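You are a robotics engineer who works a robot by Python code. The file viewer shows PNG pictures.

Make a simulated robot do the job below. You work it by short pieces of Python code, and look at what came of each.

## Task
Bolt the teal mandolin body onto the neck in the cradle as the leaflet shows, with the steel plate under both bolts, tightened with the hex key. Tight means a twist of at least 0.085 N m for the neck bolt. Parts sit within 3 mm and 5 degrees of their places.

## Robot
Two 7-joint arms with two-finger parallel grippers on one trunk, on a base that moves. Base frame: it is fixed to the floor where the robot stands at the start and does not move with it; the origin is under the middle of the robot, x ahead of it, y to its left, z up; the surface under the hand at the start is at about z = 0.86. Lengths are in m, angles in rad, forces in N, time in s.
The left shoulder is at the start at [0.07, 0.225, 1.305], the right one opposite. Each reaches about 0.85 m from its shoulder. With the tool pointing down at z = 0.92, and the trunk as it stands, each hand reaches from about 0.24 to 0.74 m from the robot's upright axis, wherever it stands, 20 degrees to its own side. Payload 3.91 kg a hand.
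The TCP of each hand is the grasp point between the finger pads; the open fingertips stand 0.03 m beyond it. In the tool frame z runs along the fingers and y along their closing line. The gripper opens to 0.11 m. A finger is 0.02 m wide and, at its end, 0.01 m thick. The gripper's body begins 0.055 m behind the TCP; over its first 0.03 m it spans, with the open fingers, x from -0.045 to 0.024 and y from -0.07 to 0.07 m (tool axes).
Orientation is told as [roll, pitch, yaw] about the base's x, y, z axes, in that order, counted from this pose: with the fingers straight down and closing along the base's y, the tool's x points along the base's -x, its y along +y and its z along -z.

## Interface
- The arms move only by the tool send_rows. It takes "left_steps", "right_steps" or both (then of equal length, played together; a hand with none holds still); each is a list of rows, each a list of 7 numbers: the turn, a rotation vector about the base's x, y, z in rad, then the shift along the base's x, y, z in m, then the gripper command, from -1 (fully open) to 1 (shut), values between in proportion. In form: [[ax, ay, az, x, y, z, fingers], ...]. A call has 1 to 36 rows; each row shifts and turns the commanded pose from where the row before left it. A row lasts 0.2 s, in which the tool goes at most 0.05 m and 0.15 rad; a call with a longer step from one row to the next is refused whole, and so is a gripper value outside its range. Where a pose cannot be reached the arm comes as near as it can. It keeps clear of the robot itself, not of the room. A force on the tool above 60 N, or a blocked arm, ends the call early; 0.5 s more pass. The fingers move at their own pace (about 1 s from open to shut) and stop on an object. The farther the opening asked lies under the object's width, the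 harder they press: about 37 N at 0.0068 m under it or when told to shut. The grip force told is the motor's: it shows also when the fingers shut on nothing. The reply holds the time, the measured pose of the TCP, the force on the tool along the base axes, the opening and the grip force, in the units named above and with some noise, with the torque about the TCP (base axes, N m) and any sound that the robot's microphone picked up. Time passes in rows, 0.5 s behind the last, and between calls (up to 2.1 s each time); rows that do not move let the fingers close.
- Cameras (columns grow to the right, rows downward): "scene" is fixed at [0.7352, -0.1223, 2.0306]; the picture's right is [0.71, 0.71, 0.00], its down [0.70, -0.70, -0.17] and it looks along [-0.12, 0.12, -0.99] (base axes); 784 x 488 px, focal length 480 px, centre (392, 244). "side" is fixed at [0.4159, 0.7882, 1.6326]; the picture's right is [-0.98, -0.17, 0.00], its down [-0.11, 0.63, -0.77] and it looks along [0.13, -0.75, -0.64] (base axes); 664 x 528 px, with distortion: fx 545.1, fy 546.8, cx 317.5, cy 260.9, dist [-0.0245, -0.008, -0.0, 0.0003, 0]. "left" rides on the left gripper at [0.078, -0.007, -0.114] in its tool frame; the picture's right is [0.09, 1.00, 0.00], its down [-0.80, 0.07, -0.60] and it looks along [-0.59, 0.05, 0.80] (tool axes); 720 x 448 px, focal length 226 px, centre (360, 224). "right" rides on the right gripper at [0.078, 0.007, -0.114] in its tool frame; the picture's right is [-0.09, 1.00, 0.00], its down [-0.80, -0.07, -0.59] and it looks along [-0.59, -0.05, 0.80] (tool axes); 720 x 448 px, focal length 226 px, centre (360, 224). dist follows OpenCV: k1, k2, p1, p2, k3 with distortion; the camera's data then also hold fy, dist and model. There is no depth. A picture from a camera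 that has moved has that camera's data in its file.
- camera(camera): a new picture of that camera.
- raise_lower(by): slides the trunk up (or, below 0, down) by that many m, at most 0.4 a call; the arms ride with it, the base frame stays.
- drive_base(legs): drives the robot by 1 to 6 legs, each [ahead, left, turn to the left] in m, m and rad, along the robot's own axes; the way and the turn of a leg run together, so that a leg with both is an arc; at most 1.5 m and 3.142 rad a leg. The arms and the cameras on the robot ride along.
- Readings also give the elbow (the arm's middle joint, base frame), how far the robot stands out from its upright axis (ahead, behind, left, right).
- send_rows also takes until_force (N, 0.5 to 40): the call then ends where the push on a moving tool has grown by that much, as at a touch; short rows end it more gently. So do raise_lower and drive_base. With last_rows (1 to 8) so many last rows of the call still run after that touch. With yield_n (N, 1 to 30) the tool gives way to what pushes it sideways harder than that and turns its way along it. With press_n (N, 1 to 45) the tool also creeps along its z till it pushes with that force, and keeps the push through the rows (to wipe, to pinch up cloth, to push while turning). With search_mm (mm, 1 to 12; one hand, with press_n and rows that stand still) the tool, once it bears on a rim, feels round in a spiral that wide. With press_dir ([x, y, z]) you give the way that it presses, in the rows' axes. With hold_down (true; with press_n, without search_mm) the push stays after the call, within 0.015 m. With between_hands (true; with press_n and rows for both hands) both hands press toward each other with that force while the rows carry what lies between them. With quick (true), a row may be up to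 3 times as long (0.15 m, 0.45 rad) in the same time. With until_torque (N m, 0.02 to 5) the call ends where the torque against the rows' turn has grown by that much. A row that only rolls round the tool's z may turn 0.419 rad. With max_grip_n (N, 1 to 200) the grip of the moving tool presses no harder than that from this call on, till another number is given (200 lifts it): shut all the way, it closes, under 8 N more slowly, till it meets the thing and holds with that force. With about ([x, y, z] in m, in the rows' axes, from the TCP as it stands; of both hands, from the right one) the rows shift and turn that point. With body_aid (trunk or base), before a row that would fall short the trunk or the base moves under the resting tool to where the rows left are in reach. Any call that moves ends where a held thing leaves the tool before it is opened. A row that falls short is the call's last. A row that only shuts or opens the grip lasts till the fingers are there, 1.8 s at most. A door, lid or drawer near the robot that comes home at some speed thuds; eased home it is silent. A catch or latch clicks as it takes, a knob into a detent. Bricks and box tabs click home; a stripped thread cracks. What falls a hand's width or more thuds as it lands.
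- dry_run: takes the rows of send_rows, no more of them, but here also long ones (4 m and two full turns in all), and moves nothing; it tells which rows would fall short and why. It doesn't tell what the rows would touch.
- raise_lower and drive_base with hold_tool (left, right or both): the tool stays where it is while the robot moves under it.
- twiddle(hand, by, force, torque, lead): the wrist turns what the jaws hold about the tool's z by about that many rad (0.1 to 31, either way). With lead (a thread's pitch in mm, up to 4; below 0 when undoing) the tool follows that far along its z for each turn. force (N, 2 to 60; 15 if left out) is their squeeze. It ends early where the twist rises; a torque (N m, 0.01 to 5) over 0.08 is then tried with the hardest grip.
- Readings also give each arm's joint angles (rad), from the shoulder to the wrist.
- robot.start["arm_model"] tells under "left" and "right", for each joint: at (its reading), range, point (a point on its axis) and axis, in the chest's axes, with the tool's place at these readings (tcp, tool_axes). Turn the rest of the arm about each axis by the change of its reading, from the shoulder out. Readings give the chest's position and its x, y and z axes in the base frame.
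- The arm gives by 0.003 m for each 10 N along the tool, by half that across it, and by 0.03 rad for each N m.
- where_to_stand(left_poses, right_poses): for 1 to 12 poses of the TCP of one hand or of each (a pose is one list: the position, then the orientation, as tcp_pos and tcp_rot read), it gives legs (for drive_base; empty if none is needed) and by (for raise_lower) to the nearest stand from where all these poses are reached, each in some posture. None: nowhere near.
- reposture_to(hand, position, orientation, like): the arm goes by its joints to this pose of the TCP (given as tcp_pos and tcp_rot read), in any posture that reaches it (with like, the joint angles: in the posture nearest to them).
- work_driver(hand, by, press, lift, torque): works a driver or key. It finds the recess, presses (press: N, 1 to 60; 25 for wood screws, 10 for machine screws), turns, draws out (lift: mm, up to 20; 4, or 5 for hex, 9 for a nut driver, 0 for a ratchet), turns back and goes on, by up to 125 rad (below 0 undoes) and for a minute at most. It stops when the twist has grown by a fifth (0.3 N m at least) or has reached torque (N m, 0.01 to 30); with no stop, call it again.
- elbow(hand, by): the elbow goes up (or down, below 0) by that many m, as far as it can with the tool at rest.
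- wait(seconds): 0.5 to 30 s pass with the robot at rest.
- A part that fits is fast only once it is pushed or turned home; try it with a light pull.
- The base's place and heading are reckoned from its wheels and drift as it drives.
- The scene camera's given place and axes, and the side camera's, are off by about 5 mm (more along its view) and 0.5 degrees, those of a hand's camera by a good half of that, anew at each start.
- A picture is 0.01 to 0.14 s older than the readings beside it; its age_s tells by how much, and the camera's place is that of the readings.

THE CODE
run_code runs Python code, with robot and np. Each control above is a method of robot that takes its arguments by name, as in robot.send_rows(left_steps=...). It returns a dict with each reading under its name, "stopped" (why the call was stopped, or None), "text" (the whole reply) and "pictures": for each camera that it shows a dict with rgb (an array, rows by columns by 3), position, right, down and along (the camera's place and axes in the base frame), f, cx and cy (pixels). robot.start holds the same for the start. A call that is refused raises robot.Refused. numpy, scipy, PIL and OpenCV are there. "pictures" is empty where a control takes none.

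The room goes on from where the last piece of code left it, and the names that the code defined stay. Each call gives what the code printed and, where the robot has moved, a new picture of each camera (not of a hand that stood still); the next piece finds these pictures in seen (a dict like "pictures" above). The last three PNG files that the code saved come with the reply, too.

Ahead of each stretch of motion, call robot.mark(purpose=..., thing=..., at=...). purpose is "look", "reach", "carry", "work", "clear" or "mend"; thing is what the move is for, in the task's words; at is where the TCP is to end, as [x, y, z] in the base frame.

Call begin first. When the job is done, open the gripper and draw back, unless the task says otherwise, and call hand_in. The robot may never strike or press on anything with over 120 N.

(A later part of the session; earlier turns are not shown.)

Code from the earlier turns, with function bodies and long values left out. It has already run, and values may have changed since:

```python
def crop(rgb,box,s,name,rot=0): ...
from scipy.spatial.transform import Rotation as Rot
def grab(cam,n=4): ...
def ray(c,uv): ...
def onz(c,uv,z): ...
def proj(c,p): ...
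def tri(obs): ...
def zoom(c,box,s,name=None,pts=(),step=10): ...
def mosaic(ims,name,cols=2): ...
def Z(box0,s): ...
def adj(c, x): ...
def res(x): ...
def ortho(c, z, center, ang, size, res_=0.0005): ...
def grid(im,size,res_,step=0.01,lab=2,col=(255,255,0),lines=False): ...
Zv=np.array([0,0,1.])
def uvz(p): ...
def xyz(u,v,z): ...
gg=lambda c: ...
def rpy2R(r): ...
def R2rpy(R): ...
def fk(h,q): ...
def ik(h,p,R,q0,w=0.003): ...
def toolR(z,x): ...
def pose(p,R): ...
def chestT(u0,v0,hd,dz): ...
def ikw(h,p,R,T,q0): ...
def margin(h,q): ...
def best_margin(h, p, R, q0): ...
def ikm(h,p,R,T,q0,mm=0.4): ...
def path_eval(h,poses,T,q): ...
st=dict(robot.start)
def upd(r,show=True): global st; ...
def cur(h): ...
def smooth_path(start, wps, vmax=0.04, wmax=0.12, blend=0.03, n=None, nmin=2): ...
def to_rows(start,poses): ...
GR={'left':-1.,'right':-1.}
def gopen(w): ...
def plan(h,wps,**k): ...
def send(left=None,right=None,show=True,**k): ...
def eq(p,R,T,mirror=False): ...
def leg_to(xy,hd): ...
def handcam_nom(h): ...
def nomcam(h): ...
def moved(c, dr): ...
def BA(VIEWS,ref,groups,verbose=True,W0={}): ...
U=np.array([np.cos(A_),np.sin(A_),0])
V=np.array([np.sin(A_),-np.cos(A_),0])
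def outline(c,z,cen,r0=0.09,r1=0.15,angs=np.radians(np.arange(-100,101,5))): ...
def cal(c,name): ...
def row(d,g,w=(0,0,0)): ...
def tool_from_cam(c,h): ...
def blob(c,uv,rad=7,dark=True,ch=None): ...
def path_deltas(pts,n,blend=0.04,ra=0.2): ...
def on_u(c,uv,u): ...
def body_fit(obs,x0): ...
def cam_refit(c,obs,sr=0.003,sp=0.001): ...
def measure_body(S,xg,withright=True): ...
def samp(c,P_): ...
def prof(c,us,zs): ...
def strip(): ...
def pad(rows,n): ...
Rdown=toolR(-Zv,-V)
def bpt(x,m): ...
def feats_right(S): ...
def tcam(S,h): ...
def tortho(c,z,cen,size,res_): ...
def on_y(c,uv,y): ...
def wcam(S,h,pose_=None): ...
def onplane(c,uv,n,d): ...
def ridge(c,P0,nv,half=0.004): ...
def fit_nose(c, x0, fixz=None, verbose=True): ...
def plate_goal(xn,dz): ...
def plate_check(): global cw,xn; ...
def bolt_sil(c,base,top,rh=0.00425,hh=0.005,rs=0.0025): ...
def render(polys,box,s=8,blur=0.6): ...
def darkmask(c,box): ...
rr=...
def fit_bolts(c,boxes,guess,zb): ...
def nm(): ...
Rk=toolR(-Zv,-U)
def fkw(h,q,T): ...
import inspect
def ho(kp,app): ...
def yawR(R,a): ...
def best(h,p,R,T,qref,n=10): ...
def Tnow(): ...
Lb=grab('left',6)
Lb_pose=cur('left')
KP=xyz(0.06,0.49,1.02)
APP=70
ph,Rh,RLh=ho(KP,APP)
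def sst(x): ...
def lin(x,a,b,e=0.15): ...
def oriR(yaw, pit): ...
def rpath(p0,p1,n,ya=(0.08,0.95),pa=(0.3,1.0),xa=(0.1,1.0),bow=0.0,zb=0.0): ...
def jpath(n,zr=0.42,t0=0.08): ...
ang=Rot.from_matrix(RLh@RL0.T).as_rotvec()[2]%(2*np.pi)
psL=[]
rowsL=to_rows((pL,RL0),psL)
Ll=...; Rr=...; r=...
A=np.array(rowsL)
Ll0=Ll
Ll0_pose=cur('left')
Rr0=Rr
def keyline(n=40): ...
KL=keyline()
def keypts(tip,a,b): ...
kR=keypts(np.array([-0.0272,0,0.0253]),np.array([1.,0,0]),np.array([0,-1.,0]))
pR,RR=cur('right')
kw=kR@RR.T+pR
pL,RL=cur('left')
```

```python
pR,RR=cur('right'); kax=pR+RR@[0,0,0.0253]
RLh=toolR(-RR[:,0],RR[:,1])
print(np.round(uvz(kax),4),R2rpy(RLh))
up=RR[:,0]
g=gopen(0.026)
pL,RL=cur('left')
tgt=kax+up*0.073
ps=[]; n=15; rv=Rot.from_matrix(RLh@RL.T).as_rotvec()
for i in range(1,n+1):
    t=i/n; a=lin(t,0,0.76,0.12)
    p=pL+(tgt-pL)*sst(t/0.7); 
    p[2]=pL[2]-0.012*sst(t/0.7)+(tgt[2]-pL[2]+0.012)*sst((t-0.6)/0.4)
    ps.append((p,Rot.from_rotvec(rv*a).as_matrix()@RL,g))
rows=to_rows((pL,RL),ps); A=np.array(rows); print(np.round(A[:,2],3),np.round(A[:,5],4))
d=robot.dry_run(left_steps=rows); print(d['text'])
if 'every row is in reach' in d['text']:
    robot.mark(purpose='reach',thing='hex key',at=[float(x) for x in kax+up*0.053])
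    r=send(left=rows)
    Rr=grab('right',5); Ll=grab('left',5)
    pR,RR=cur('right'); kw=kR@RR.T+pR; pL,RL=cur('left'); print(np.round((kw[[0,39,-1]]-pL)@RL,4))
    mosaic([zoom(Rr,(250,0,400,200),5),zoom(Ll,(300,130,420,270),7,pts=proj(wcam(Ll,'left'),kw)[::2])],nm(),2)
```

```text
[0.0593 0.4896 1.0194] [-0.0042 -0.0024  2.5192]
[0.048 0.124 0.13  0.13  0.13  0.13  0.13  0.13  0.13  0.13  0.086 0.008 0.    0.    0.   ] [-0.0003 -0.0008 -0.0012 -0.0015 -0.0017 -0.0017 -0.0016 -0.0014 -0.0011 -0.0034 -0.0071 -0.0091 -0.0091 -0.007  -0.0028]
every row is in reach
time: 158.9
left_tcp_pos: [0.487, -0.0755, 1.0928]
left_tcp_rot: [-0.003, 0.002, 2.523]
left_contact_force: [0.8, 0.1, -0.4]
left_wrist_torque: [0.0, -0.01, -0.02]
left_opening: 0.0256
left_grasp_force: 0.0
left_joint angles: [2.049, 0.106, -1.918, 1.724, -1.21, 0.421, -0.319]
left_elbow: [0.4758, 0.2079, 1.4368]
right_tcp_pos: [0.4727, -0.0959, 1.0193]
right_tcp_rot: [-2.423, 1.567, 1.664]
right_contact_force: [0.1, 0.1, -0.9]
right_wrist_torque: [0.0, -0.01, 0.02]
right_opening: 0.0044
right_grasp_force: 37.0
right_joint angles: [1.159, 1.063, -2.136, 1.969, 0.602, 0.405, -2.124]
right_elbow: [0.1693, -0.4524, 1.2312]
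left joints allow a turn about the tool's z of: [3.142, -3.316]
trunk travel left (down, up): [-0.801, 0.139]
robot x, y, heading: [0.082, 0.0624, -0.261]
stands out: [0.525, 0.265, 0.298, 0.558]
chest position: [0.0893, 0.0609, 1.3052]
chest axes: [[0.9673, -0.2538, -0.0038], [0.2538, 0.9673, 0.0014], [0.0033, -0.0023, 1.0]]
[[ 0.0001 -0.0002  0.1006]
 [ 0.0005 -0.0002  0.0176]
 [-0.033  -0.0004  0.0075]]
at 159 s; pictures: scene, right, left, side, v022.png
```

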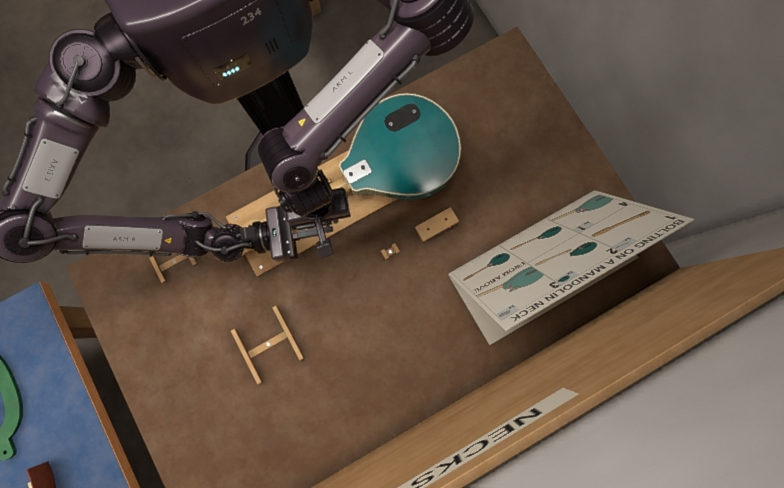

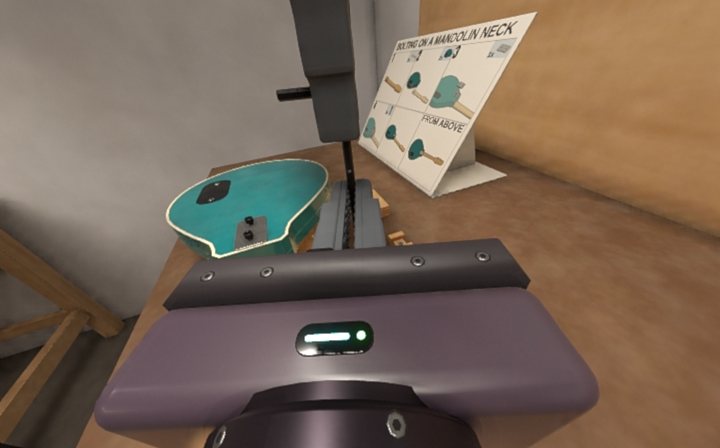

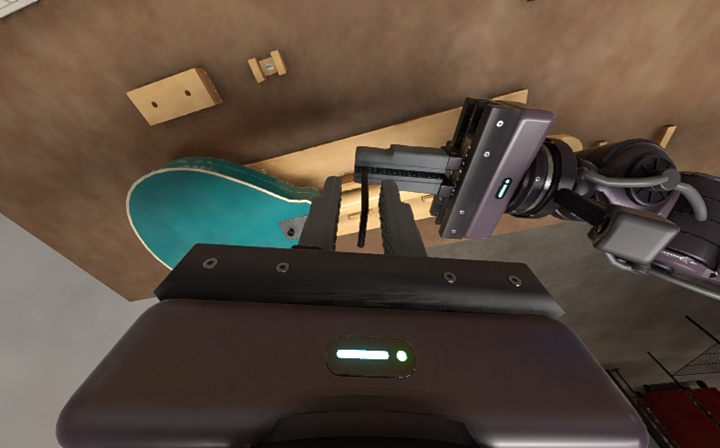

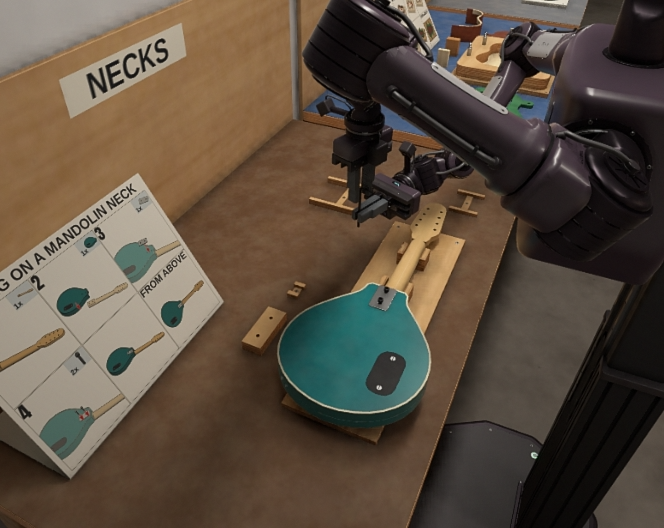

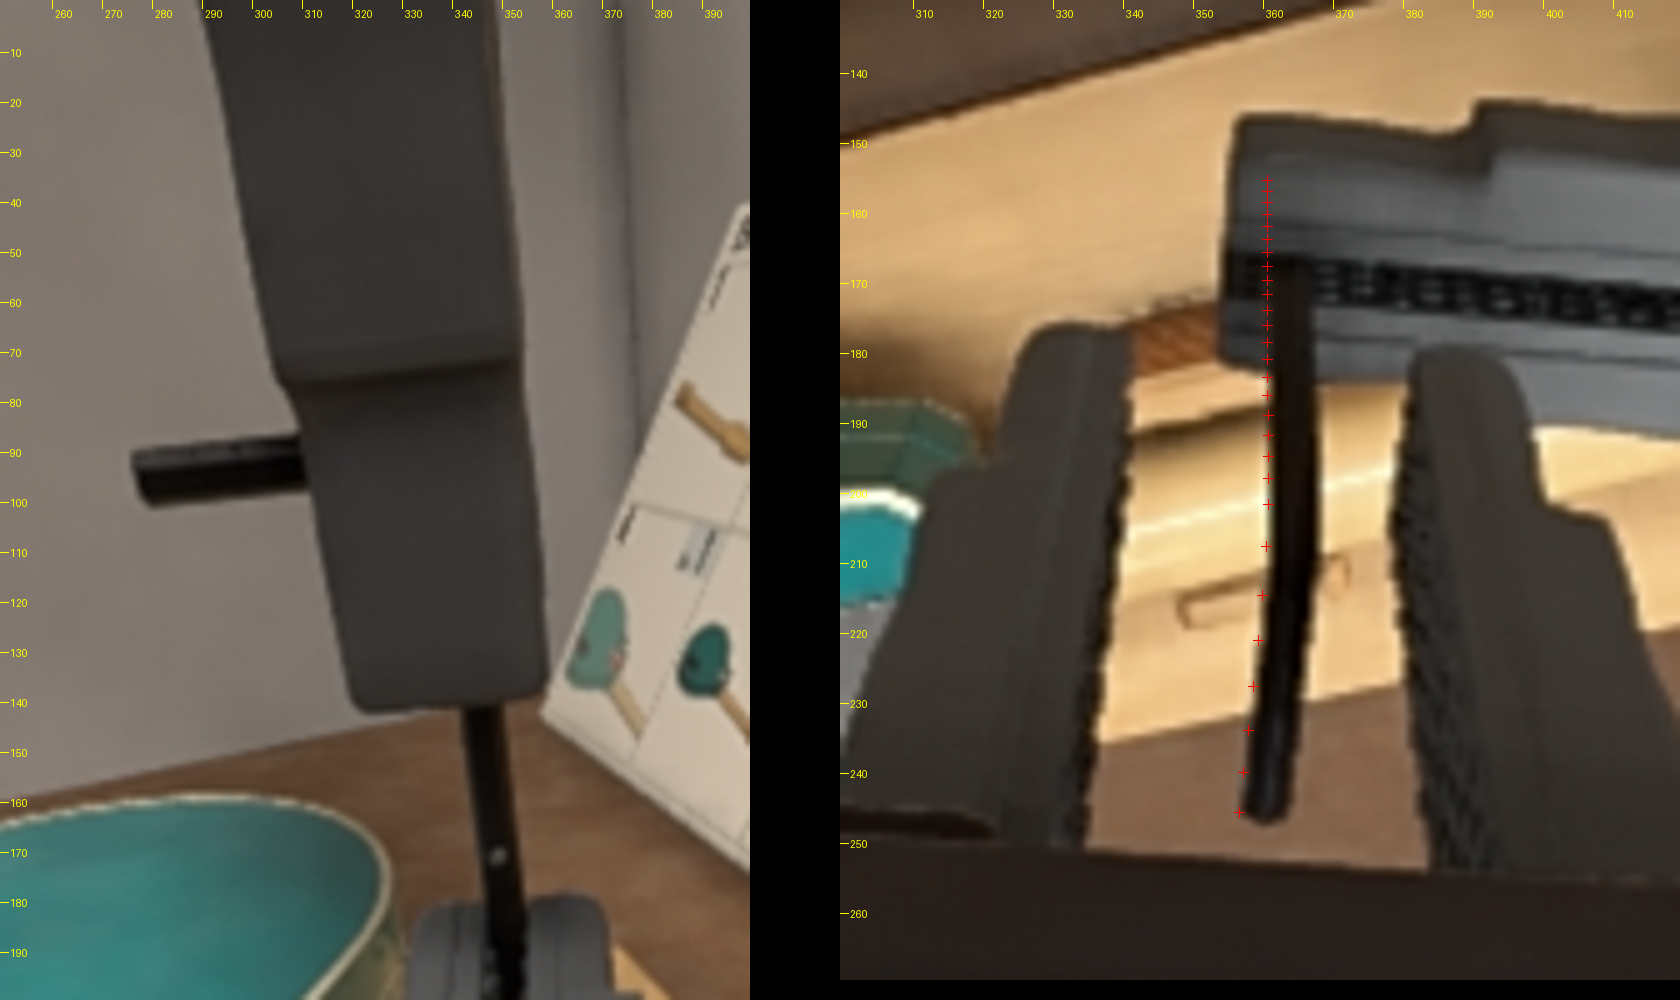

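```python
def edges_row(img,row_,x0,x1,dark=True):
    g_=img[row_-1:row_+2,x0:x1].astype(float).mean((0,2))
    gr=np.gradient(g_); 
    def pk(i):
        a,b,c=np.abs(gr[i-1:i+2]); return x0+i+0.5*(a-c)/(a-2*b+c)
    return pk(np.argmin(gr[1:-1])+1),pk(np.argmax(gr[1:-1])+1)
cR=tcam(Rr,'right'); cL=tcam(Ll,'left')
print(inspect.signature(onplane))
def onp(c,uv,ax,val):
    o,d=ray(c,uv); return o+d*(val-o[ax])/d[ax]
# key in the left tool frame (y) from the left picture
for rw in (186,190,196,202,225,235,242):
    a,b=edges_row(Ll['rgb'],rw,352,374); m=(a+b)/2
    P=onp(cL,(m,rw),0,0.0) if rw<205 else onp(cL,(m,rw),2,0.0075)
    print('L',rw,round(a,2),round(b,2),np.round(P,4))
for rw in (190,200,225,240):
    a=edges_row(Ll['rgb'],rw,328,350)[1]; b=edges_row(Ll['rgb'],rw,372,390)[0]
    print('fingers',rw,np.round(onp(cL,(a,rw),0,0.0),4),np.round(onp(cL,(b,rw),0,0.0),4))
# left finger and key in the right tool frame
for rw in (10,30,50,65,106,115,125,134):
    a=edges_row(Rr['rgb'],rw,284,326)[0]; b=edges_row(Rr['rgb'],rw,340,360 if rw<120 else 364)[1]
    zz=0.0253-0.002-0.0228-(0.006 if rw<70 else 0)
    A1,B1=onp(cR,(a,rw),2,zz),onp(cR,(b,rw),2,zz)
    print('R',rw,round(a,1),round(b,1),np.round(A1,4),np.round(B1,4),'w',round(B1[1]-A1[1],4),'mid',round((A1[1]+B1[1])/2,4))
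for rw in (110,125,140,150,160):
    a,b=edges_row(Rr0['rgb'],rw,330,358); print('key',rw,np.round(onp(cR,((a+b)/2,rw),2,0.0253),4))
```

```text
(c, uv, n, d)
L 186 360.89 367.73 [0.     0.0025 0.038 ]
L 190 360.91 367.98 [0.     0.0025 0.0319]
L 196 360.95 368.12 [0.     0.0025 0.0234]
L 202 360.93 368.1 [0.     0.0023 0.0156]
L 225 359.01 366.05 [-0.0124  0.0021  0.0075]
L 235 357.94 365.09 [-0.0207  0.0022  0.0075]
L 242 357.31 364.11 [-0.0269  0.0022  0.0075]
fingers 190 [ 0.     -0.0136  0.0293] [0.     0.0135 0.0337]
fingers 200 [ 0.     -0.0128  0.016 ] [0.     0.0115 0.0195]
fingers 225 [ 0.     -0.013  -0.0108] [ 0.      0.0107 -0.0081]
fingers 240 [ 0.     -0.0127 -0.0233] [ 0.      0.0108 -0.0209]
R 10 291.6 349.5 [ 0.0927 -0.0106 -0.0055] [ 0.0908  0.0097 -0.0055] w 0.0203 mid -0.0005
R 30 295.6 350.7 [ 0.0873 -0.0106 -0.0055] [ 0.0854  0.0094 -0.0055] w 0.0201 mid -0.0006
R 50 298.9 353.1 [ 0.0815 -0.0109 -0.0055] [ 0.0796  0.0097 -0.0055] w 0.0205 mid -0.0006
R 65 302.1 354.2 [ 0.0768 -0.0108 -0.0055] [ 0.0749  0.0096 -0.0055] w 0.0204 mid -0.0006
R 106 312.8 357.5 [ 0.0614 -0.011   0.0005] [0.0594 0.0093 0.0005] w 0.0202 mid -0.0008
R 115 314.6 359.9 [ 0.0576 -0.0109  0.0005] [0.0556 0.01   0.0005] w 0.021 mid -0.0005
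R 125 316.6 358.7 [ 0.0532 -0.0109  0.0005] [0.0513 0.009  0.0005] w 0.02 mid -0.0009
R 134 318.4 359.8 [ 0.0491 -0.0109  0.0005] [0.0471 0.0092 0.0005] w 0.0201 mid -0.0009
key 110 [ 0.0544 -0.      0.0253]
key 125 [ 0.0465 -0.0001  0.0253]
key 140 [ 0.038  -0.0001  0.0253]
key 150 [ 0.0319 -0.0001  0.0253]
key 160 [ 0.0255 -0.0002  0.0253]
at 159 s; pictures: none, as the robot has not moved
```

```python
pL,RL=cur('left'); g=GR['left']
D=RL@np.array([0.0006,0.0025,0.020])
rows=[row(D*f,g) for f in (0.2,0.35,0.3,0.15)]
r=send(left=rows,show=False)
def meas_key():
    global Rr,Ll,cR,cL
    Rr=grab('right',5); Ll=grab('left',5); cR=tcam(Rr,'right'); cL=tcam(Ll,'left')
meas_key()
pR,RR=cur('right'); kw=kR@RR.T+pR; pL,RL=cur('left'); print(np.round((kw[[0,39,-1]]-pL)@RL,4),st['left_contact_force'])
for rw in (196,202,210,216):
    a,b=edges_row(Ll['rgb'],rw,350,372); print('L',rw,round(a,2),round(b,2),np.round(onp(cL,((a+b)/2,rw),0,0.0),4))
mosaic([zoom(Rr,(250,20,400,220),5),zoom(Ll,(300,130,420,270),7)],nm(),2)
```

```text
[[-0.0003 -0.0021  0.0804]
 [ 0.0001 -0.002  -0.0026]
 [-0.0333 -0.0022 -0.0128]] [-0.4, 0.0, -0.4]
L 196 350.62 364.17 [ 0.     -0.0023  0.0227]
L 202 356.94 364.14 [ 0.     -0.0002  0.0153]
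L 210 356.91 364.69 [ 0.     -0.0001  0.0059]
L 216 356.89 364.91 [ 0.     -0.     -0.0005]
at 160 s; pictures: scene, left, side, v023.png
```

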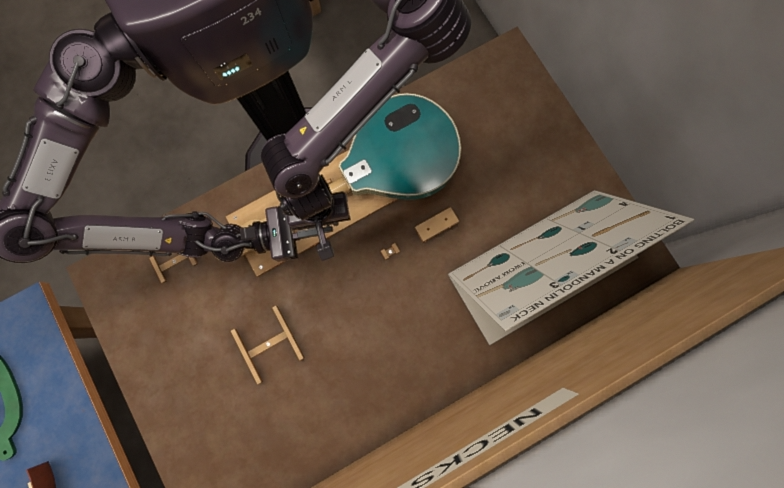

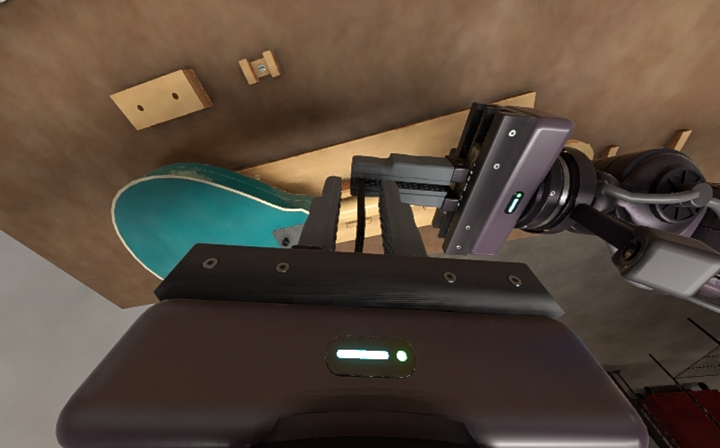

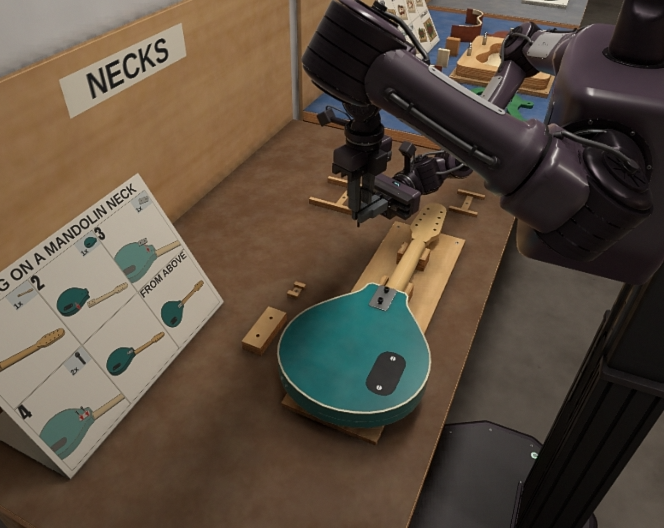

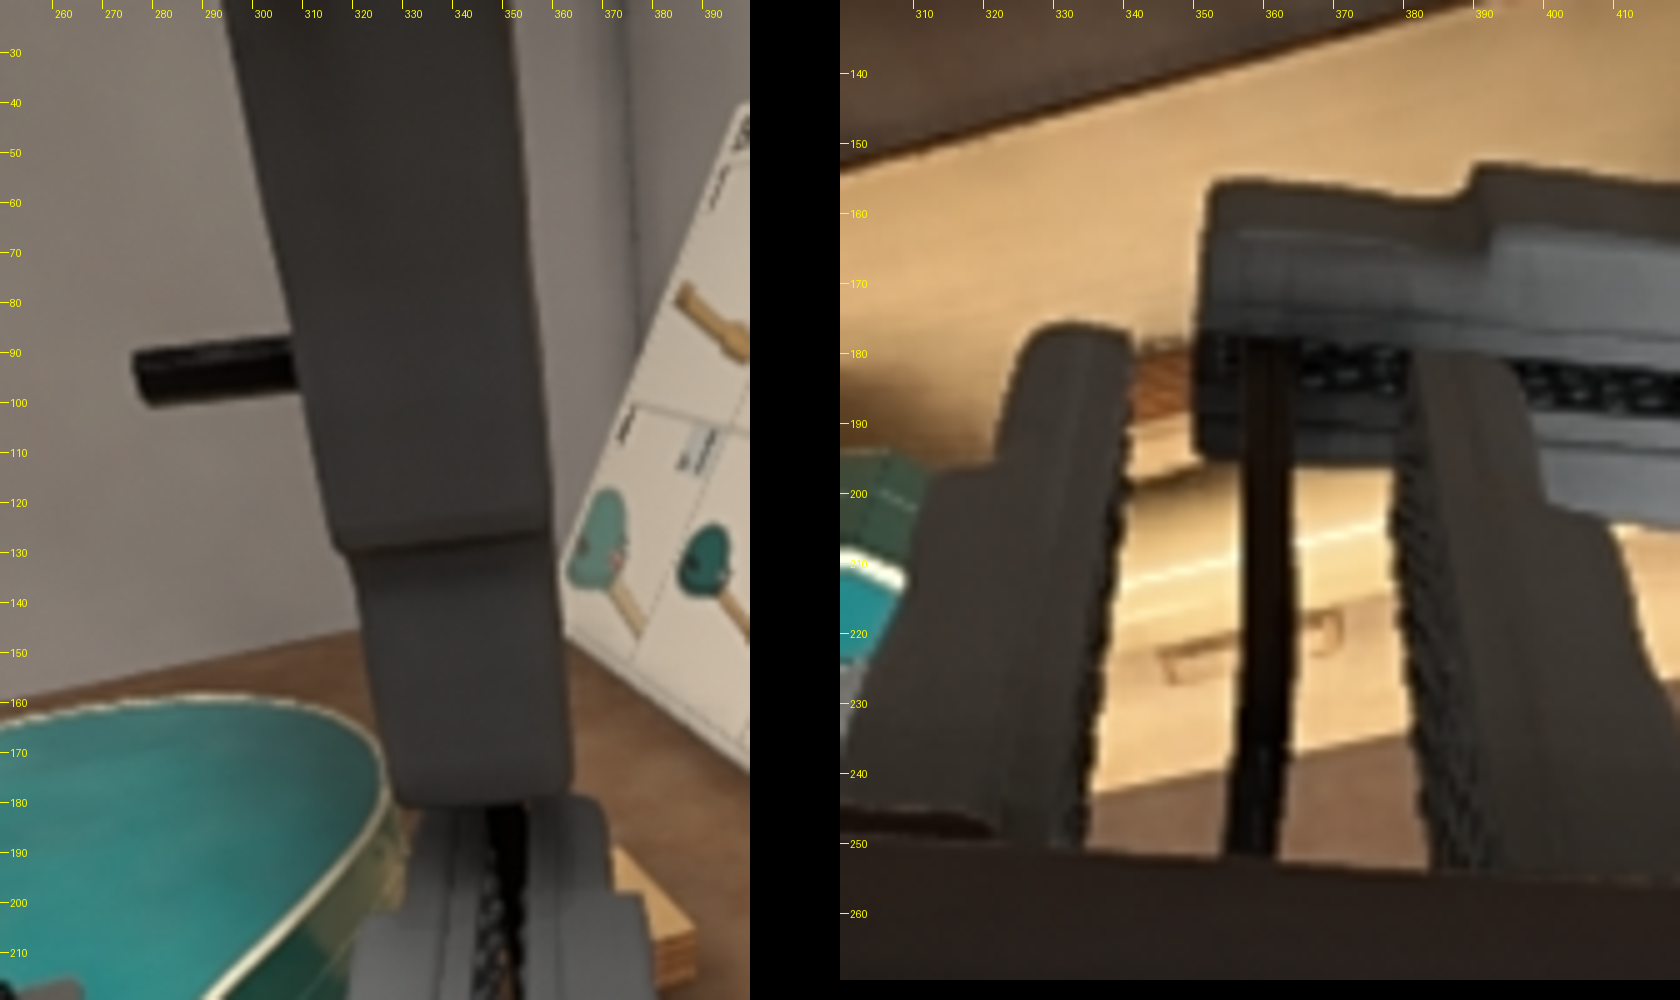

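```python
mids=[]
for rw in (30,50,70,110,145,155):
    a=edges_row(Rr['rgb'],rw,284,332)[0]; b=edges_row(Rr['rgb'],rw,340,361 if rw<120 else 366)[1]
    zz=0.0253-0.0228-(0.006 if rw<120 else 0)
    A1,B1=onp(cR,(a,rw),2,zz),onp(cR,(b,rw),2,zz); mids.append((A1[1]+B1[1])/2)
    print('R',rw,round(a,1),round(b,1),'x',round(A1[0],4),'w',round(B1[1]-A1[1],4),'mid',round(mids[-1],4))
if abs(np.median(mids))<0.0011:
    r=send(left=[row([0,0,0],1.0)],max_grip_n=200)
    meas_key(); mosaic([zoom(Rr,(250,20,400,220),5),zoom(Ll,(300,130,420,270),7)],nm(),2)
```

```text
R 30 295.8 352.4 x 0.0875 w 0.021 mid -0.0004
R 50 299.8 354.2 x 0.0816 w 0.021 mid -0.0004
R 70 304.1 355.5 x 0.0751 w 0.0207 mid -0.0005
R 110 311.9 360.2 x 0.0604 w 0.0213 mid -0.0003
R 145 321.6 362.1 x 0.0431 w 0.0206 mid -0.0005
R 155 322.9 363.0 x 0.0379 w 0.0209 mid -0.0006
time: 160.8
left_tcp_pos: [0.4864, -0.0772, 1.0721]
left_tcp_rot: [-0.004, -0.003, 2.523]
left_contact_force: [-1.0, -0.1, 0.7]
left_mean force: [-0.07, -0.37, -0.03]
left_wrist_torque: [0.0, 0.01, -0.03]
left_opening: 0.0047
left_grasp_force: 37.3
left_joint angles: [2.019, 0.084, -1.953, 1.717, -1.171, 0.391, -0.307]
left_elbow: [0.476, 0.1995, 1.4297]
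right_tcp_pos: [0.4729, -0.0961, 1.0195]
right_tcp_rot: [-2.538, 1.566, 1.552]
right_contact_force: [0.2, -0.7, -0.5]
right_mean force: [0.13, 0.01, -0.3]
right_wrist_torque: [0.01, 0.01, 0.01]
right_opening: 0.0044
right_grasp_force: 36.9
right_joint angles: [1.159, 1.063, -2.136, 1.969, 0.602, 0.405, -2.124]
right_elbow: [0.1693, -0.4524, 1.2312]
left joints allow a turn about the tool's z of: [2.967, -3.316]
trunk travel left (down, up): [-0.801, 0.139]
robot x, y, heading: [0.082, 0.0624, -0.261]
stands out: [0.525, 0.265, 0.293, 0.558]
chest position: [0.0893, 0.0607, 1.3051]
chest axes: [[0.9673, -0.2538, -0.0038], [0.2538, 0.9673, 0.0015], [0.0033, -0.0024, 1.0]]
at 161 s; pictures: scene, right, left, side, v024.png
```

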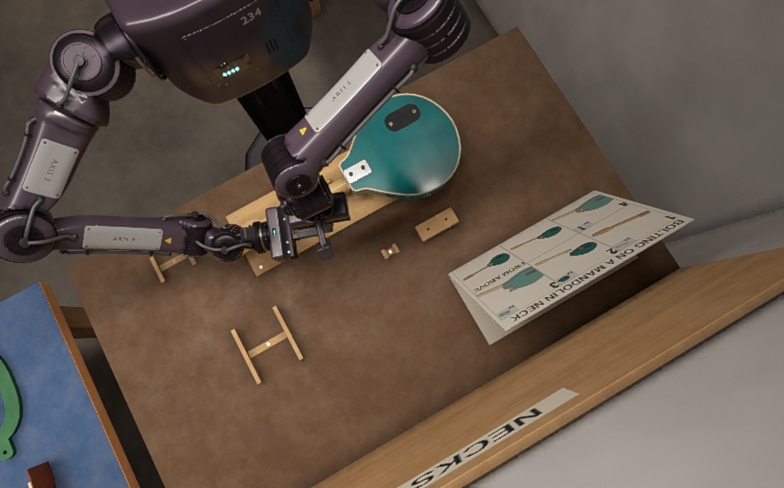

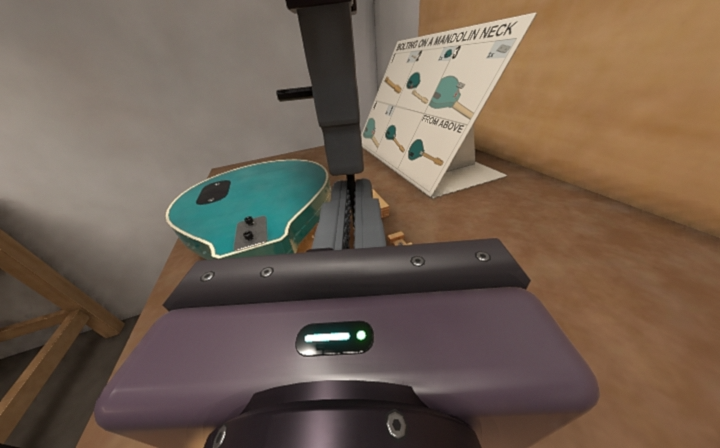

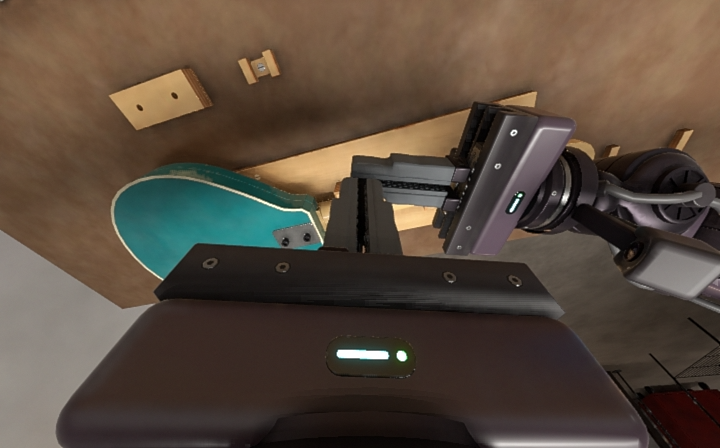

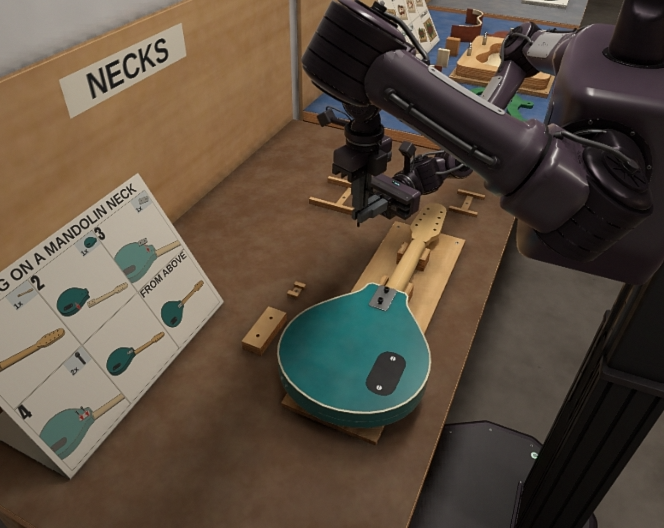

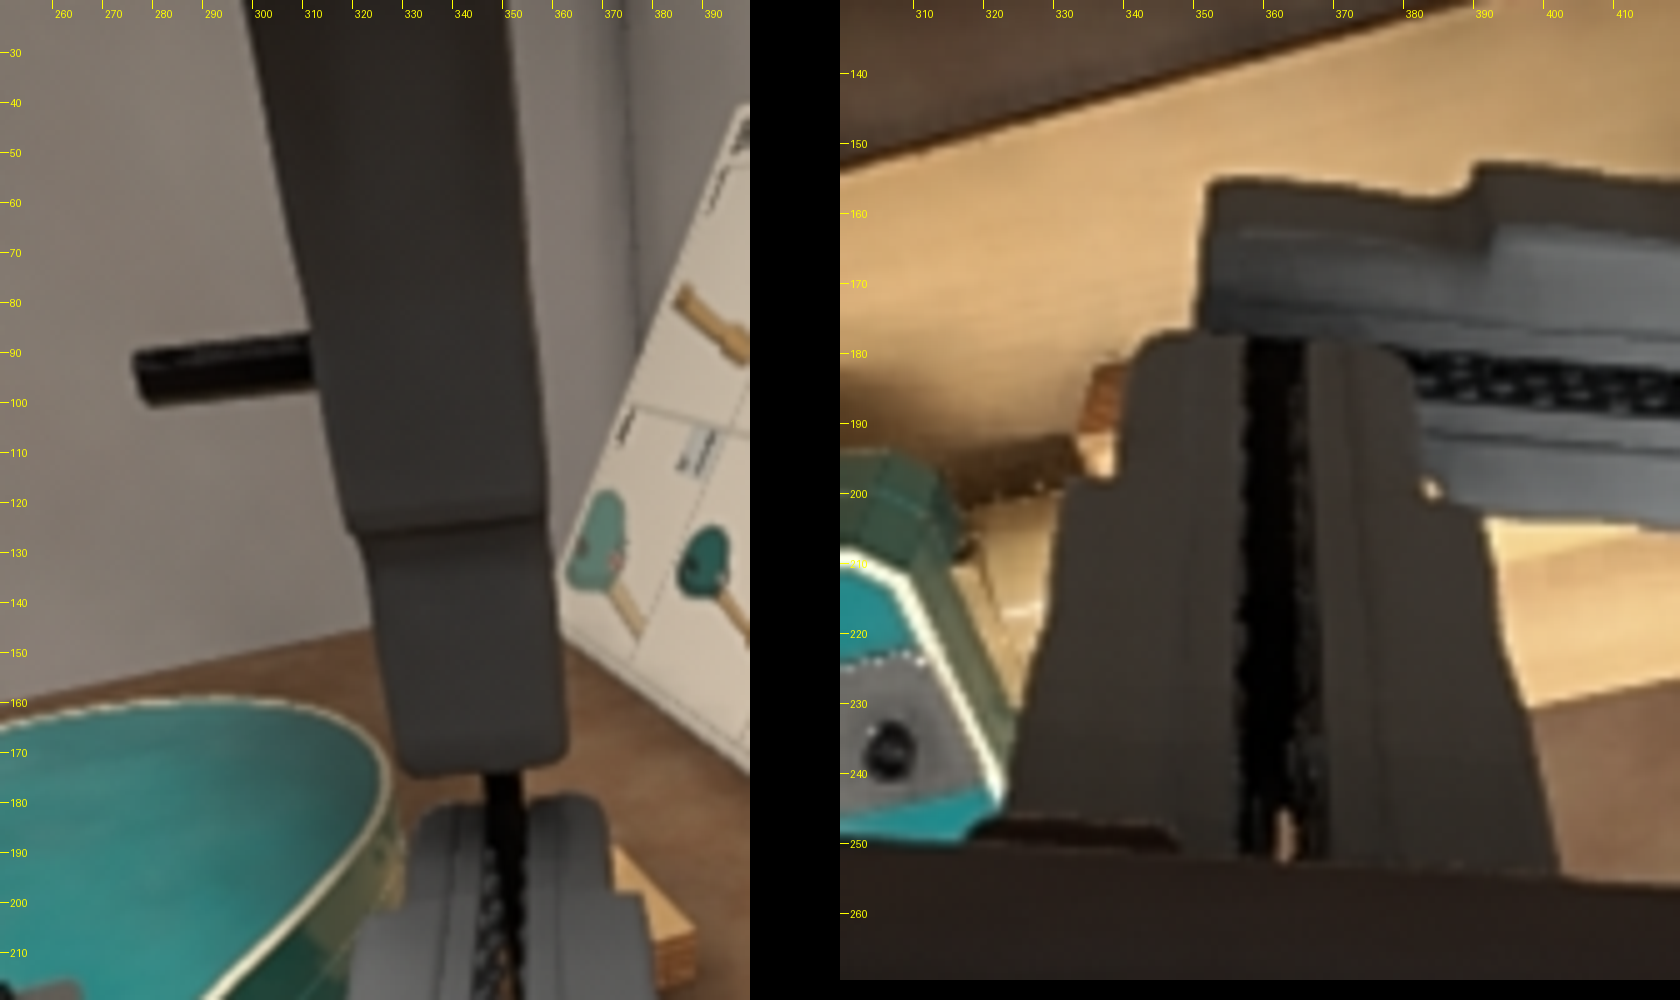

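```python
HO_L=cur('left'); HO_R=cur('right'); HO_Ll=Ll; HO_Rr=Rr
pR,RR=cur('right'); g=gopen(0.022)
robot.mark(purpose='clear',thing='hex key',at=[float(x) for x in pR-0.035*RR[:,2]])
rows=[row([0,0,0],g)]+[row(-RR[:,2]*d,g) for d in (0.006,0.012,0.011,0.006)]
r=send(right=rows)
meas_key(); mosaic([zoom(Rr,(270,40,420,240),5),zoom(Ll,(300,130,420,270),7)],nm(),2)
```

```text
time: 162.7
left_tcp_pos: [0.4866, -0.077, 1.0722]
left_tcp_rot: [-0.004, -0.002, 2.523]
left_contact_force: [-0.3, -0.2, 0.0]
left_wrist_torque: [0.02, -0.03, 0.01]
left_opening: 0.0046
left_grasp_force: 37.4
left_joint angles: [2.019, 0.086, -1.955, 1.717, -1.171, 0.391, -0.309]
left_elbow: [0.476, 0.1995, 1.4297]
right_tcp_pos: [0.4546, -0.1239, 1.0207]
right_tcp_rot: [-2.39, 1.565, 1.698]
right_contact_force: [0.0, 0.1, -0.6]
right_wrist_torque: [0.02, -0.01, -0.02]
right_opening: 0.0223
right_grasp_force: 0.0
right_joint angles: [1.162, 1.166, -2.159, 1.995, 0.592, 0.49, -2.138]
right_elbow: [0.1427, -0.4642, 1.2429]
right joints allow a turn about the tool's z of: [5.236, -0.873]
trunk travel left (down, up): [-0.801, 0.139]
robot x, y, heading: [0.082, 0.0624, -0.261]
stands out: [0.525, 0.265, 0.294, 0.572]
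chest position: [0.089, 0.0607, 1.3052]
chest axes: [[0.9673, -0.2538, -0.0036], [0.2538, 0.9673, 0.0016], [0.0031, -0.0024, 1.0]]
at 163 s; pictures: scene, right, side, v025.png
```

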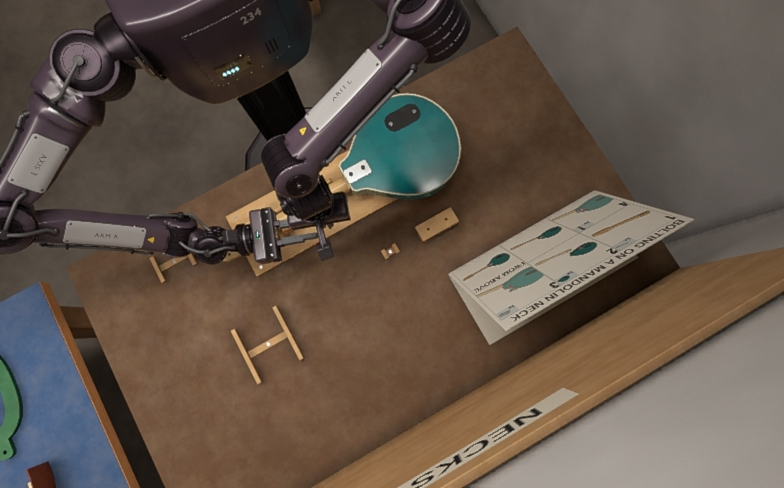

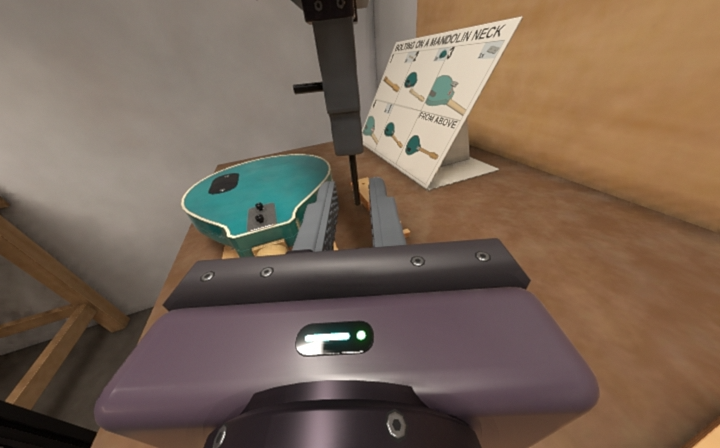

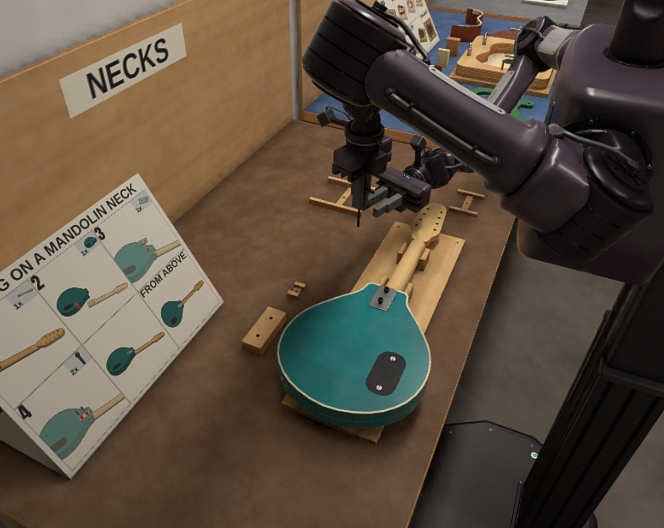

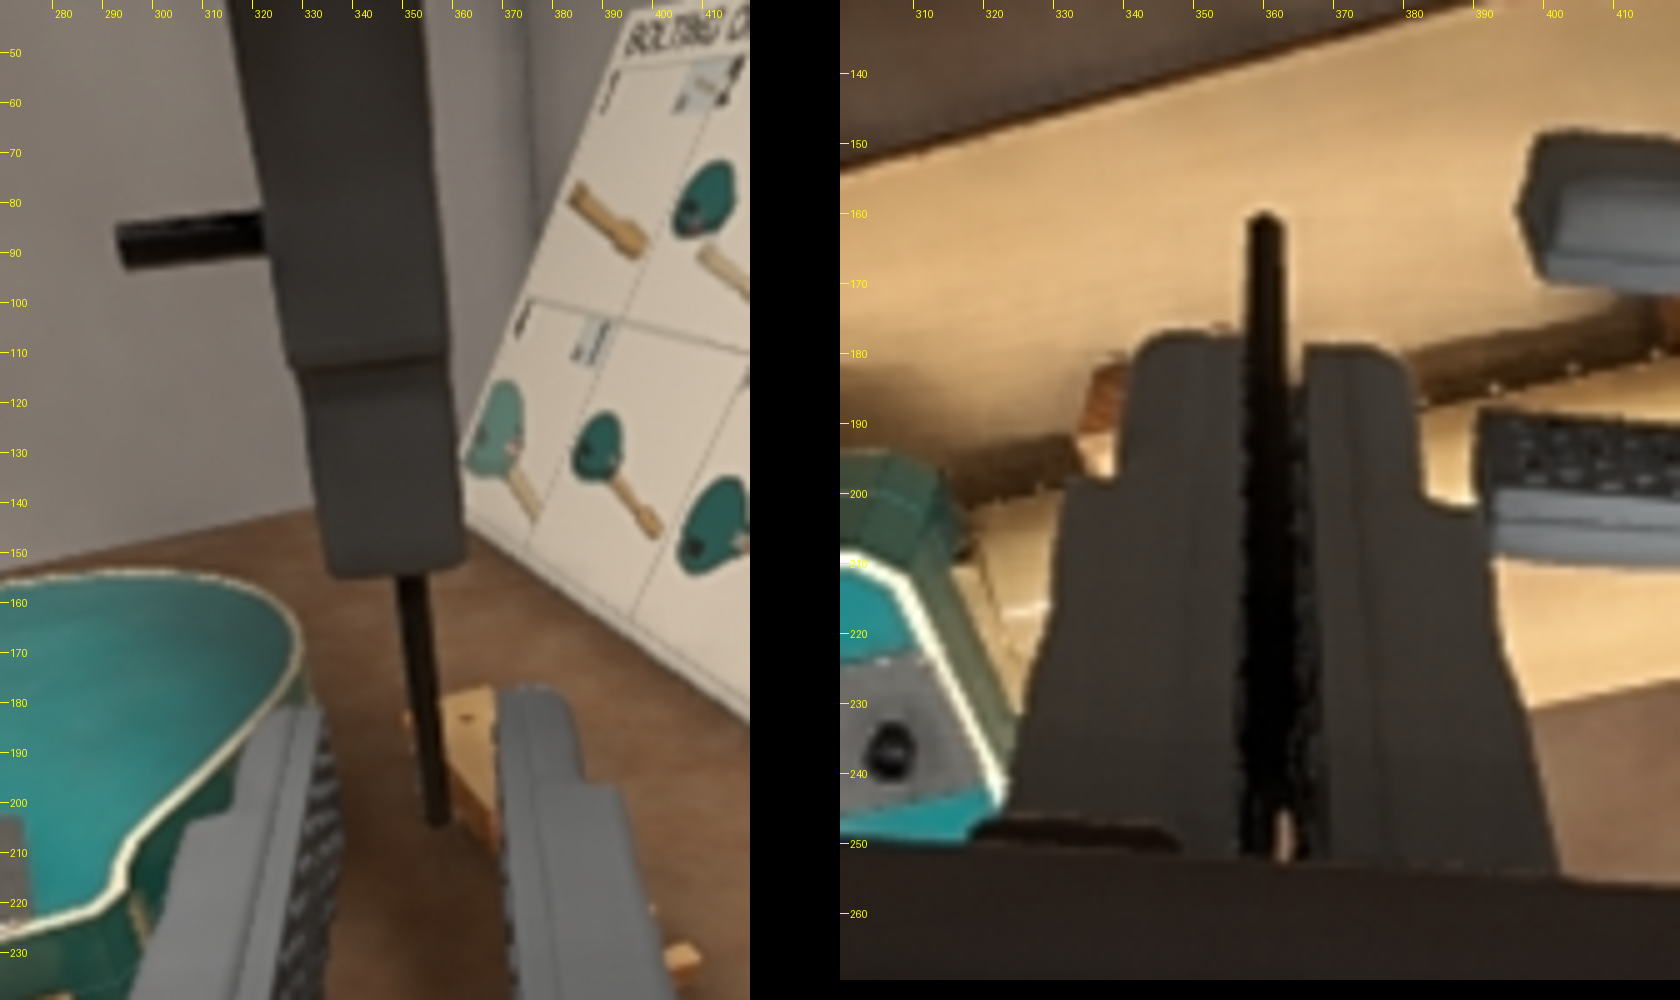

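```python
print('tip corner',np.round(onp(cL,(360.3,159.6),0,0.0027),4))
pL,RL=cur('left'); cw=wcam(Rr,'right')
o,d=ray(cw,(357.3,204.8)); n_=RL[:,1]; P=o+d*((pL-o)@n_+0.002)/(d@n_); print('tip from right cam',np.round((P-pL)@RL,4))
o,d=ray(cw,(347.5,154.0)); P=o+d*((pL-o)@n_+0.012)/(d@n_); print('finger end from right cam',np.round((P-pL)@RL,4))
Sd=grab('side',5); Sc=grab('scene',5)
b1=xyz(0.159,0.390,0.951); b2=xyz(0.191,0.390,0.951)
ims=[]
for c,w in [(wcam(Lb,'left',Lb_pose),45),(cw,30),(cal(Sd,'side'),30),(cal(Sc,'scene'),24),(wcam(Ll0,'left',Ll0_pose),30),(wcam(Ll,'left'),30)]:
    m=proj(c,(b1+b2)/2).round().astype(int); w2=w
    ims.append(zoom(c,(m[0]-w2,m[1]-w2,m[0]+w2,m[1]+w2),int(600/(2*w2)),pts=proj(c,np.array([b1,b2]))))
mosaic(ims,nm(),3)
```

```text
tip corner [ 0.0027 -0.0006  0.0823]
tip from right cam [0.0018 0.002  0.0776]
finger end from right cam [-0.0001  0.012   0.0286]
at 163 s; pictures: v026.png
```

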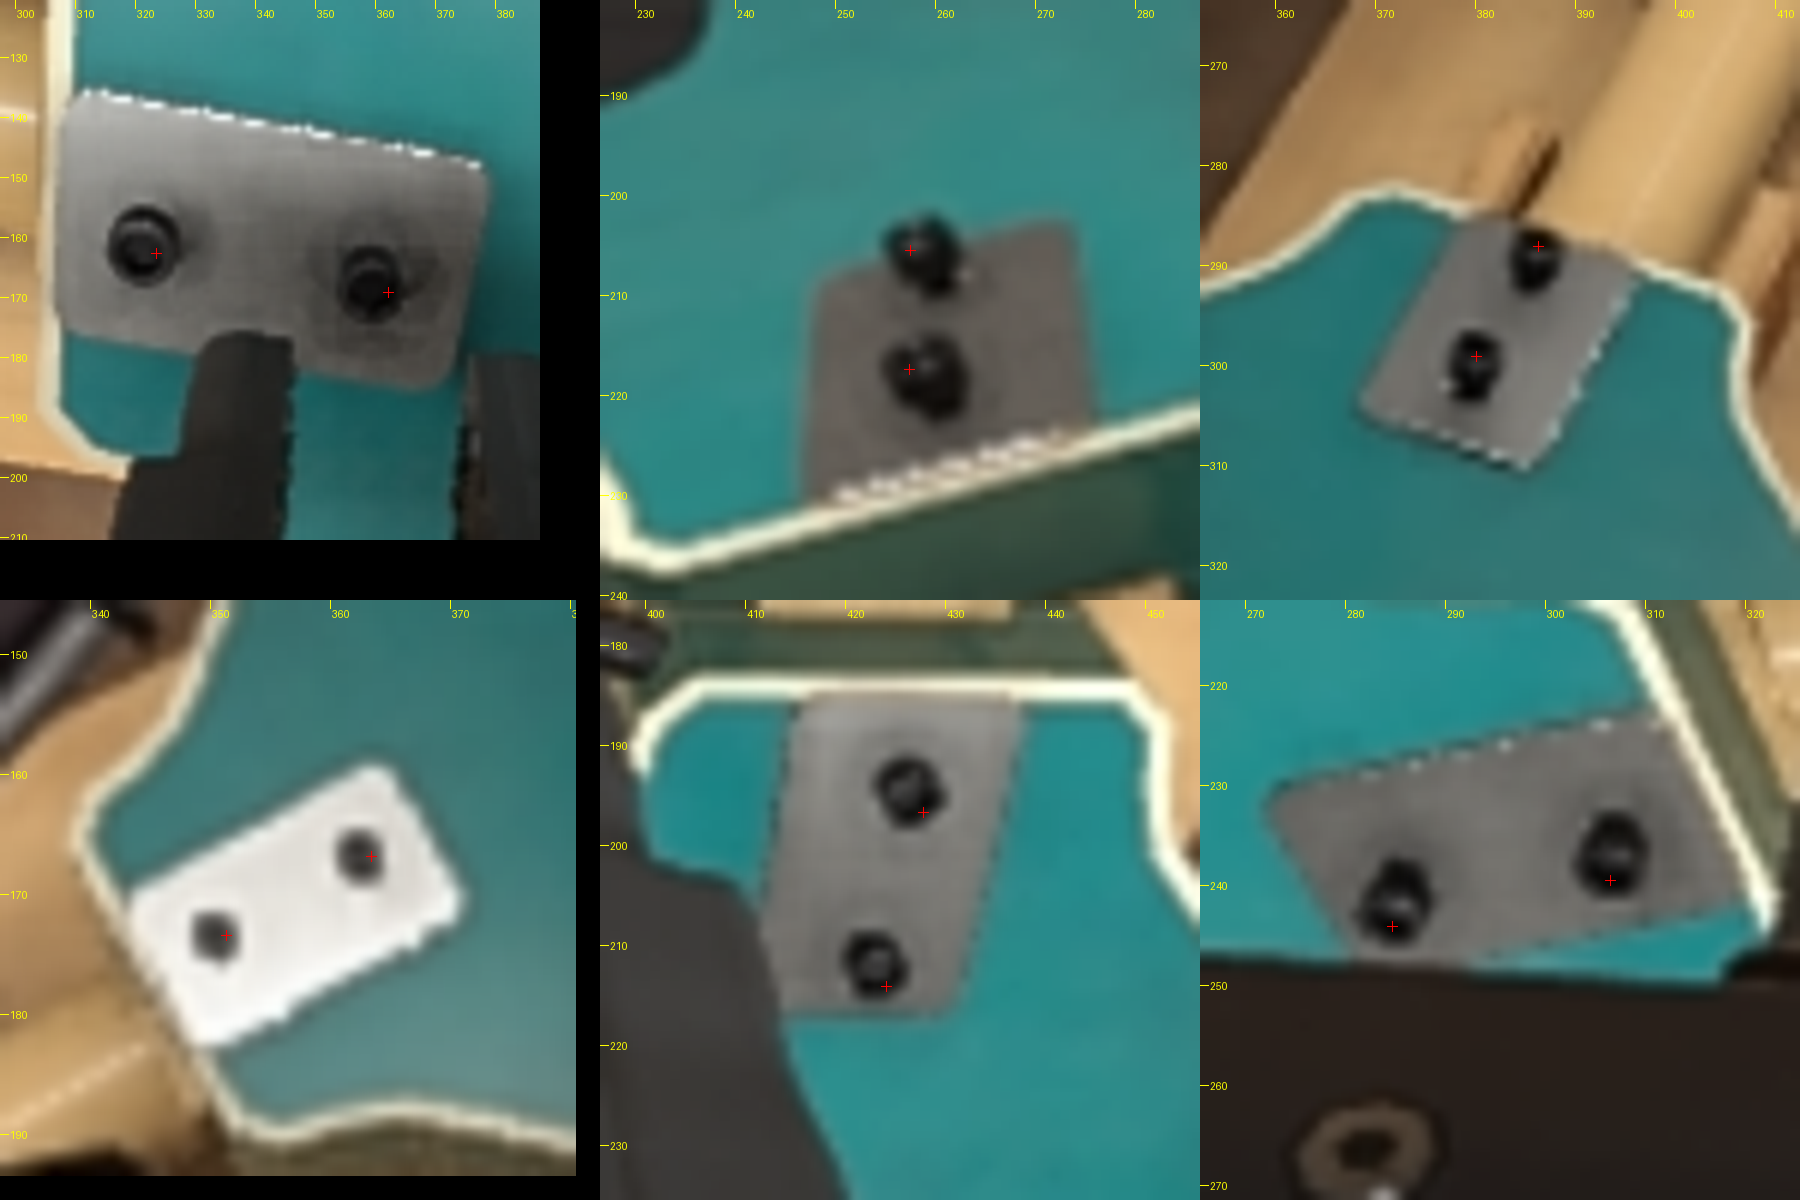

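```python
Rw=toolR(-Zv,HO_L[1][:,0])
TIP=np.array([0.0009,-0.0003,0.080])
b1=xyz(0.1575,0.391,0.951)
tg=b1+[0,0,0.017]-Rw@TIP
robot.mark(purpose='carry',thing='hex key',at=[float(x) for x in tg-[0,0,0.011]])
rows=plan('left',[(tg+[0,0,0.018],Rw,1.0),(tg,Rw,1.0)],vmax=0.025,blend=0.02)
print(len(rows),robot.dry_run(left_steps=rows)['text'])
r=send(left=rows)
meas_key(); Sd=grab('side',4)
pL,RL=cur('left'); tipw=pL+RL@TIP; print(np.round(uvz(tipw),4))
def views(b):
    pL,RL=cur('left'); tipw=pL+RL@TIP; ims=[]
    for c,w in [(wcam(Ll,'left'),30),(wcam(Rr,'right'),30),(cal(Sd,'side'),30)]:
        m=proj(c,(b+tipw)/2).round().astype(int)
        ims.append(zoom(gg(c['rgb'],0.6),(m[0]-w,m[1]-w,m[0]+w,m[1]+w),10,pts=proj(c,np.array([b,tipw]))))
    mosaic(ims,nm(),3)
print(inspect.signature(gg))
views(b1)
```

```text
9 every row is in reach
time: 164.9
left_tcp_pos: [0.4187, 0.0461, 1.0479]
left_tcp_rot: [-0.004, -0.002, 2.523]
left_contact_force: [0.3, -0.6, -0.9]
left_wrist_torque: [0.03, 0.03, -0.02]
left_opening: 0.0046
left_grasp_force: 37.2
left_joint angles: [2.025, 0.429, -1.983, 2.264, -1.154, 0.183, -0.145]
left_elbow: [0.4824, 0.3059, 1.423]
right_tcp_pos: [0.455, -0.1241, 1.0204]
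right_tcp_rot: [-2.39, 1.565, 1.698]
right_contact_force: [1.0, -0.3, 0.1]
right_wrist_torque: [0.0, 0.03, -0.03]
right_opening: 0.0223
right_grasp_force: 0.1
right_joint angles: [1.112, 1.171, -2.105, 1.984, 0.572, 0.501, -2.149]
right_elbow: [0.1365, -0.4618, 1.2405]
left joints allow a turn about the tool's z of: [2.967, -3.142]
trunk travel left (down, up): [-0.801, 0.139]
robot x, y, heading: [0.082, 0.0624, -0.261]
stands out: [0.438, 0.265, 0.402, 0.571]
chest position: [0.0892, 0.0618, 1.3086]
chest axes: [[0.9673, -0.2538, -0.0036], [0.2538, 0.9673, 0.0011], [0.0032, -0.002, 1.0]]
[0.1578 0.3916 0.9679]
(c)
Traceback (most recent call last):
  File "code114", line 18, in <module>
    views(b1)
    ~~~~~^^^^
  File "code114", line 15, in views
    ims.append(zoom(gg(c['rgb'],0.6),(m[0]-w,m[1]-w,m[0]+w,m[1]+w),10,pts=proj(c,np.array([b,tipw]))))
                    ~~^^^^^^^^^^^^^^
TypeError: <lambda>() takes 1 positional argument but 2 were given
at 165 s; pictures: scene, left, side
```

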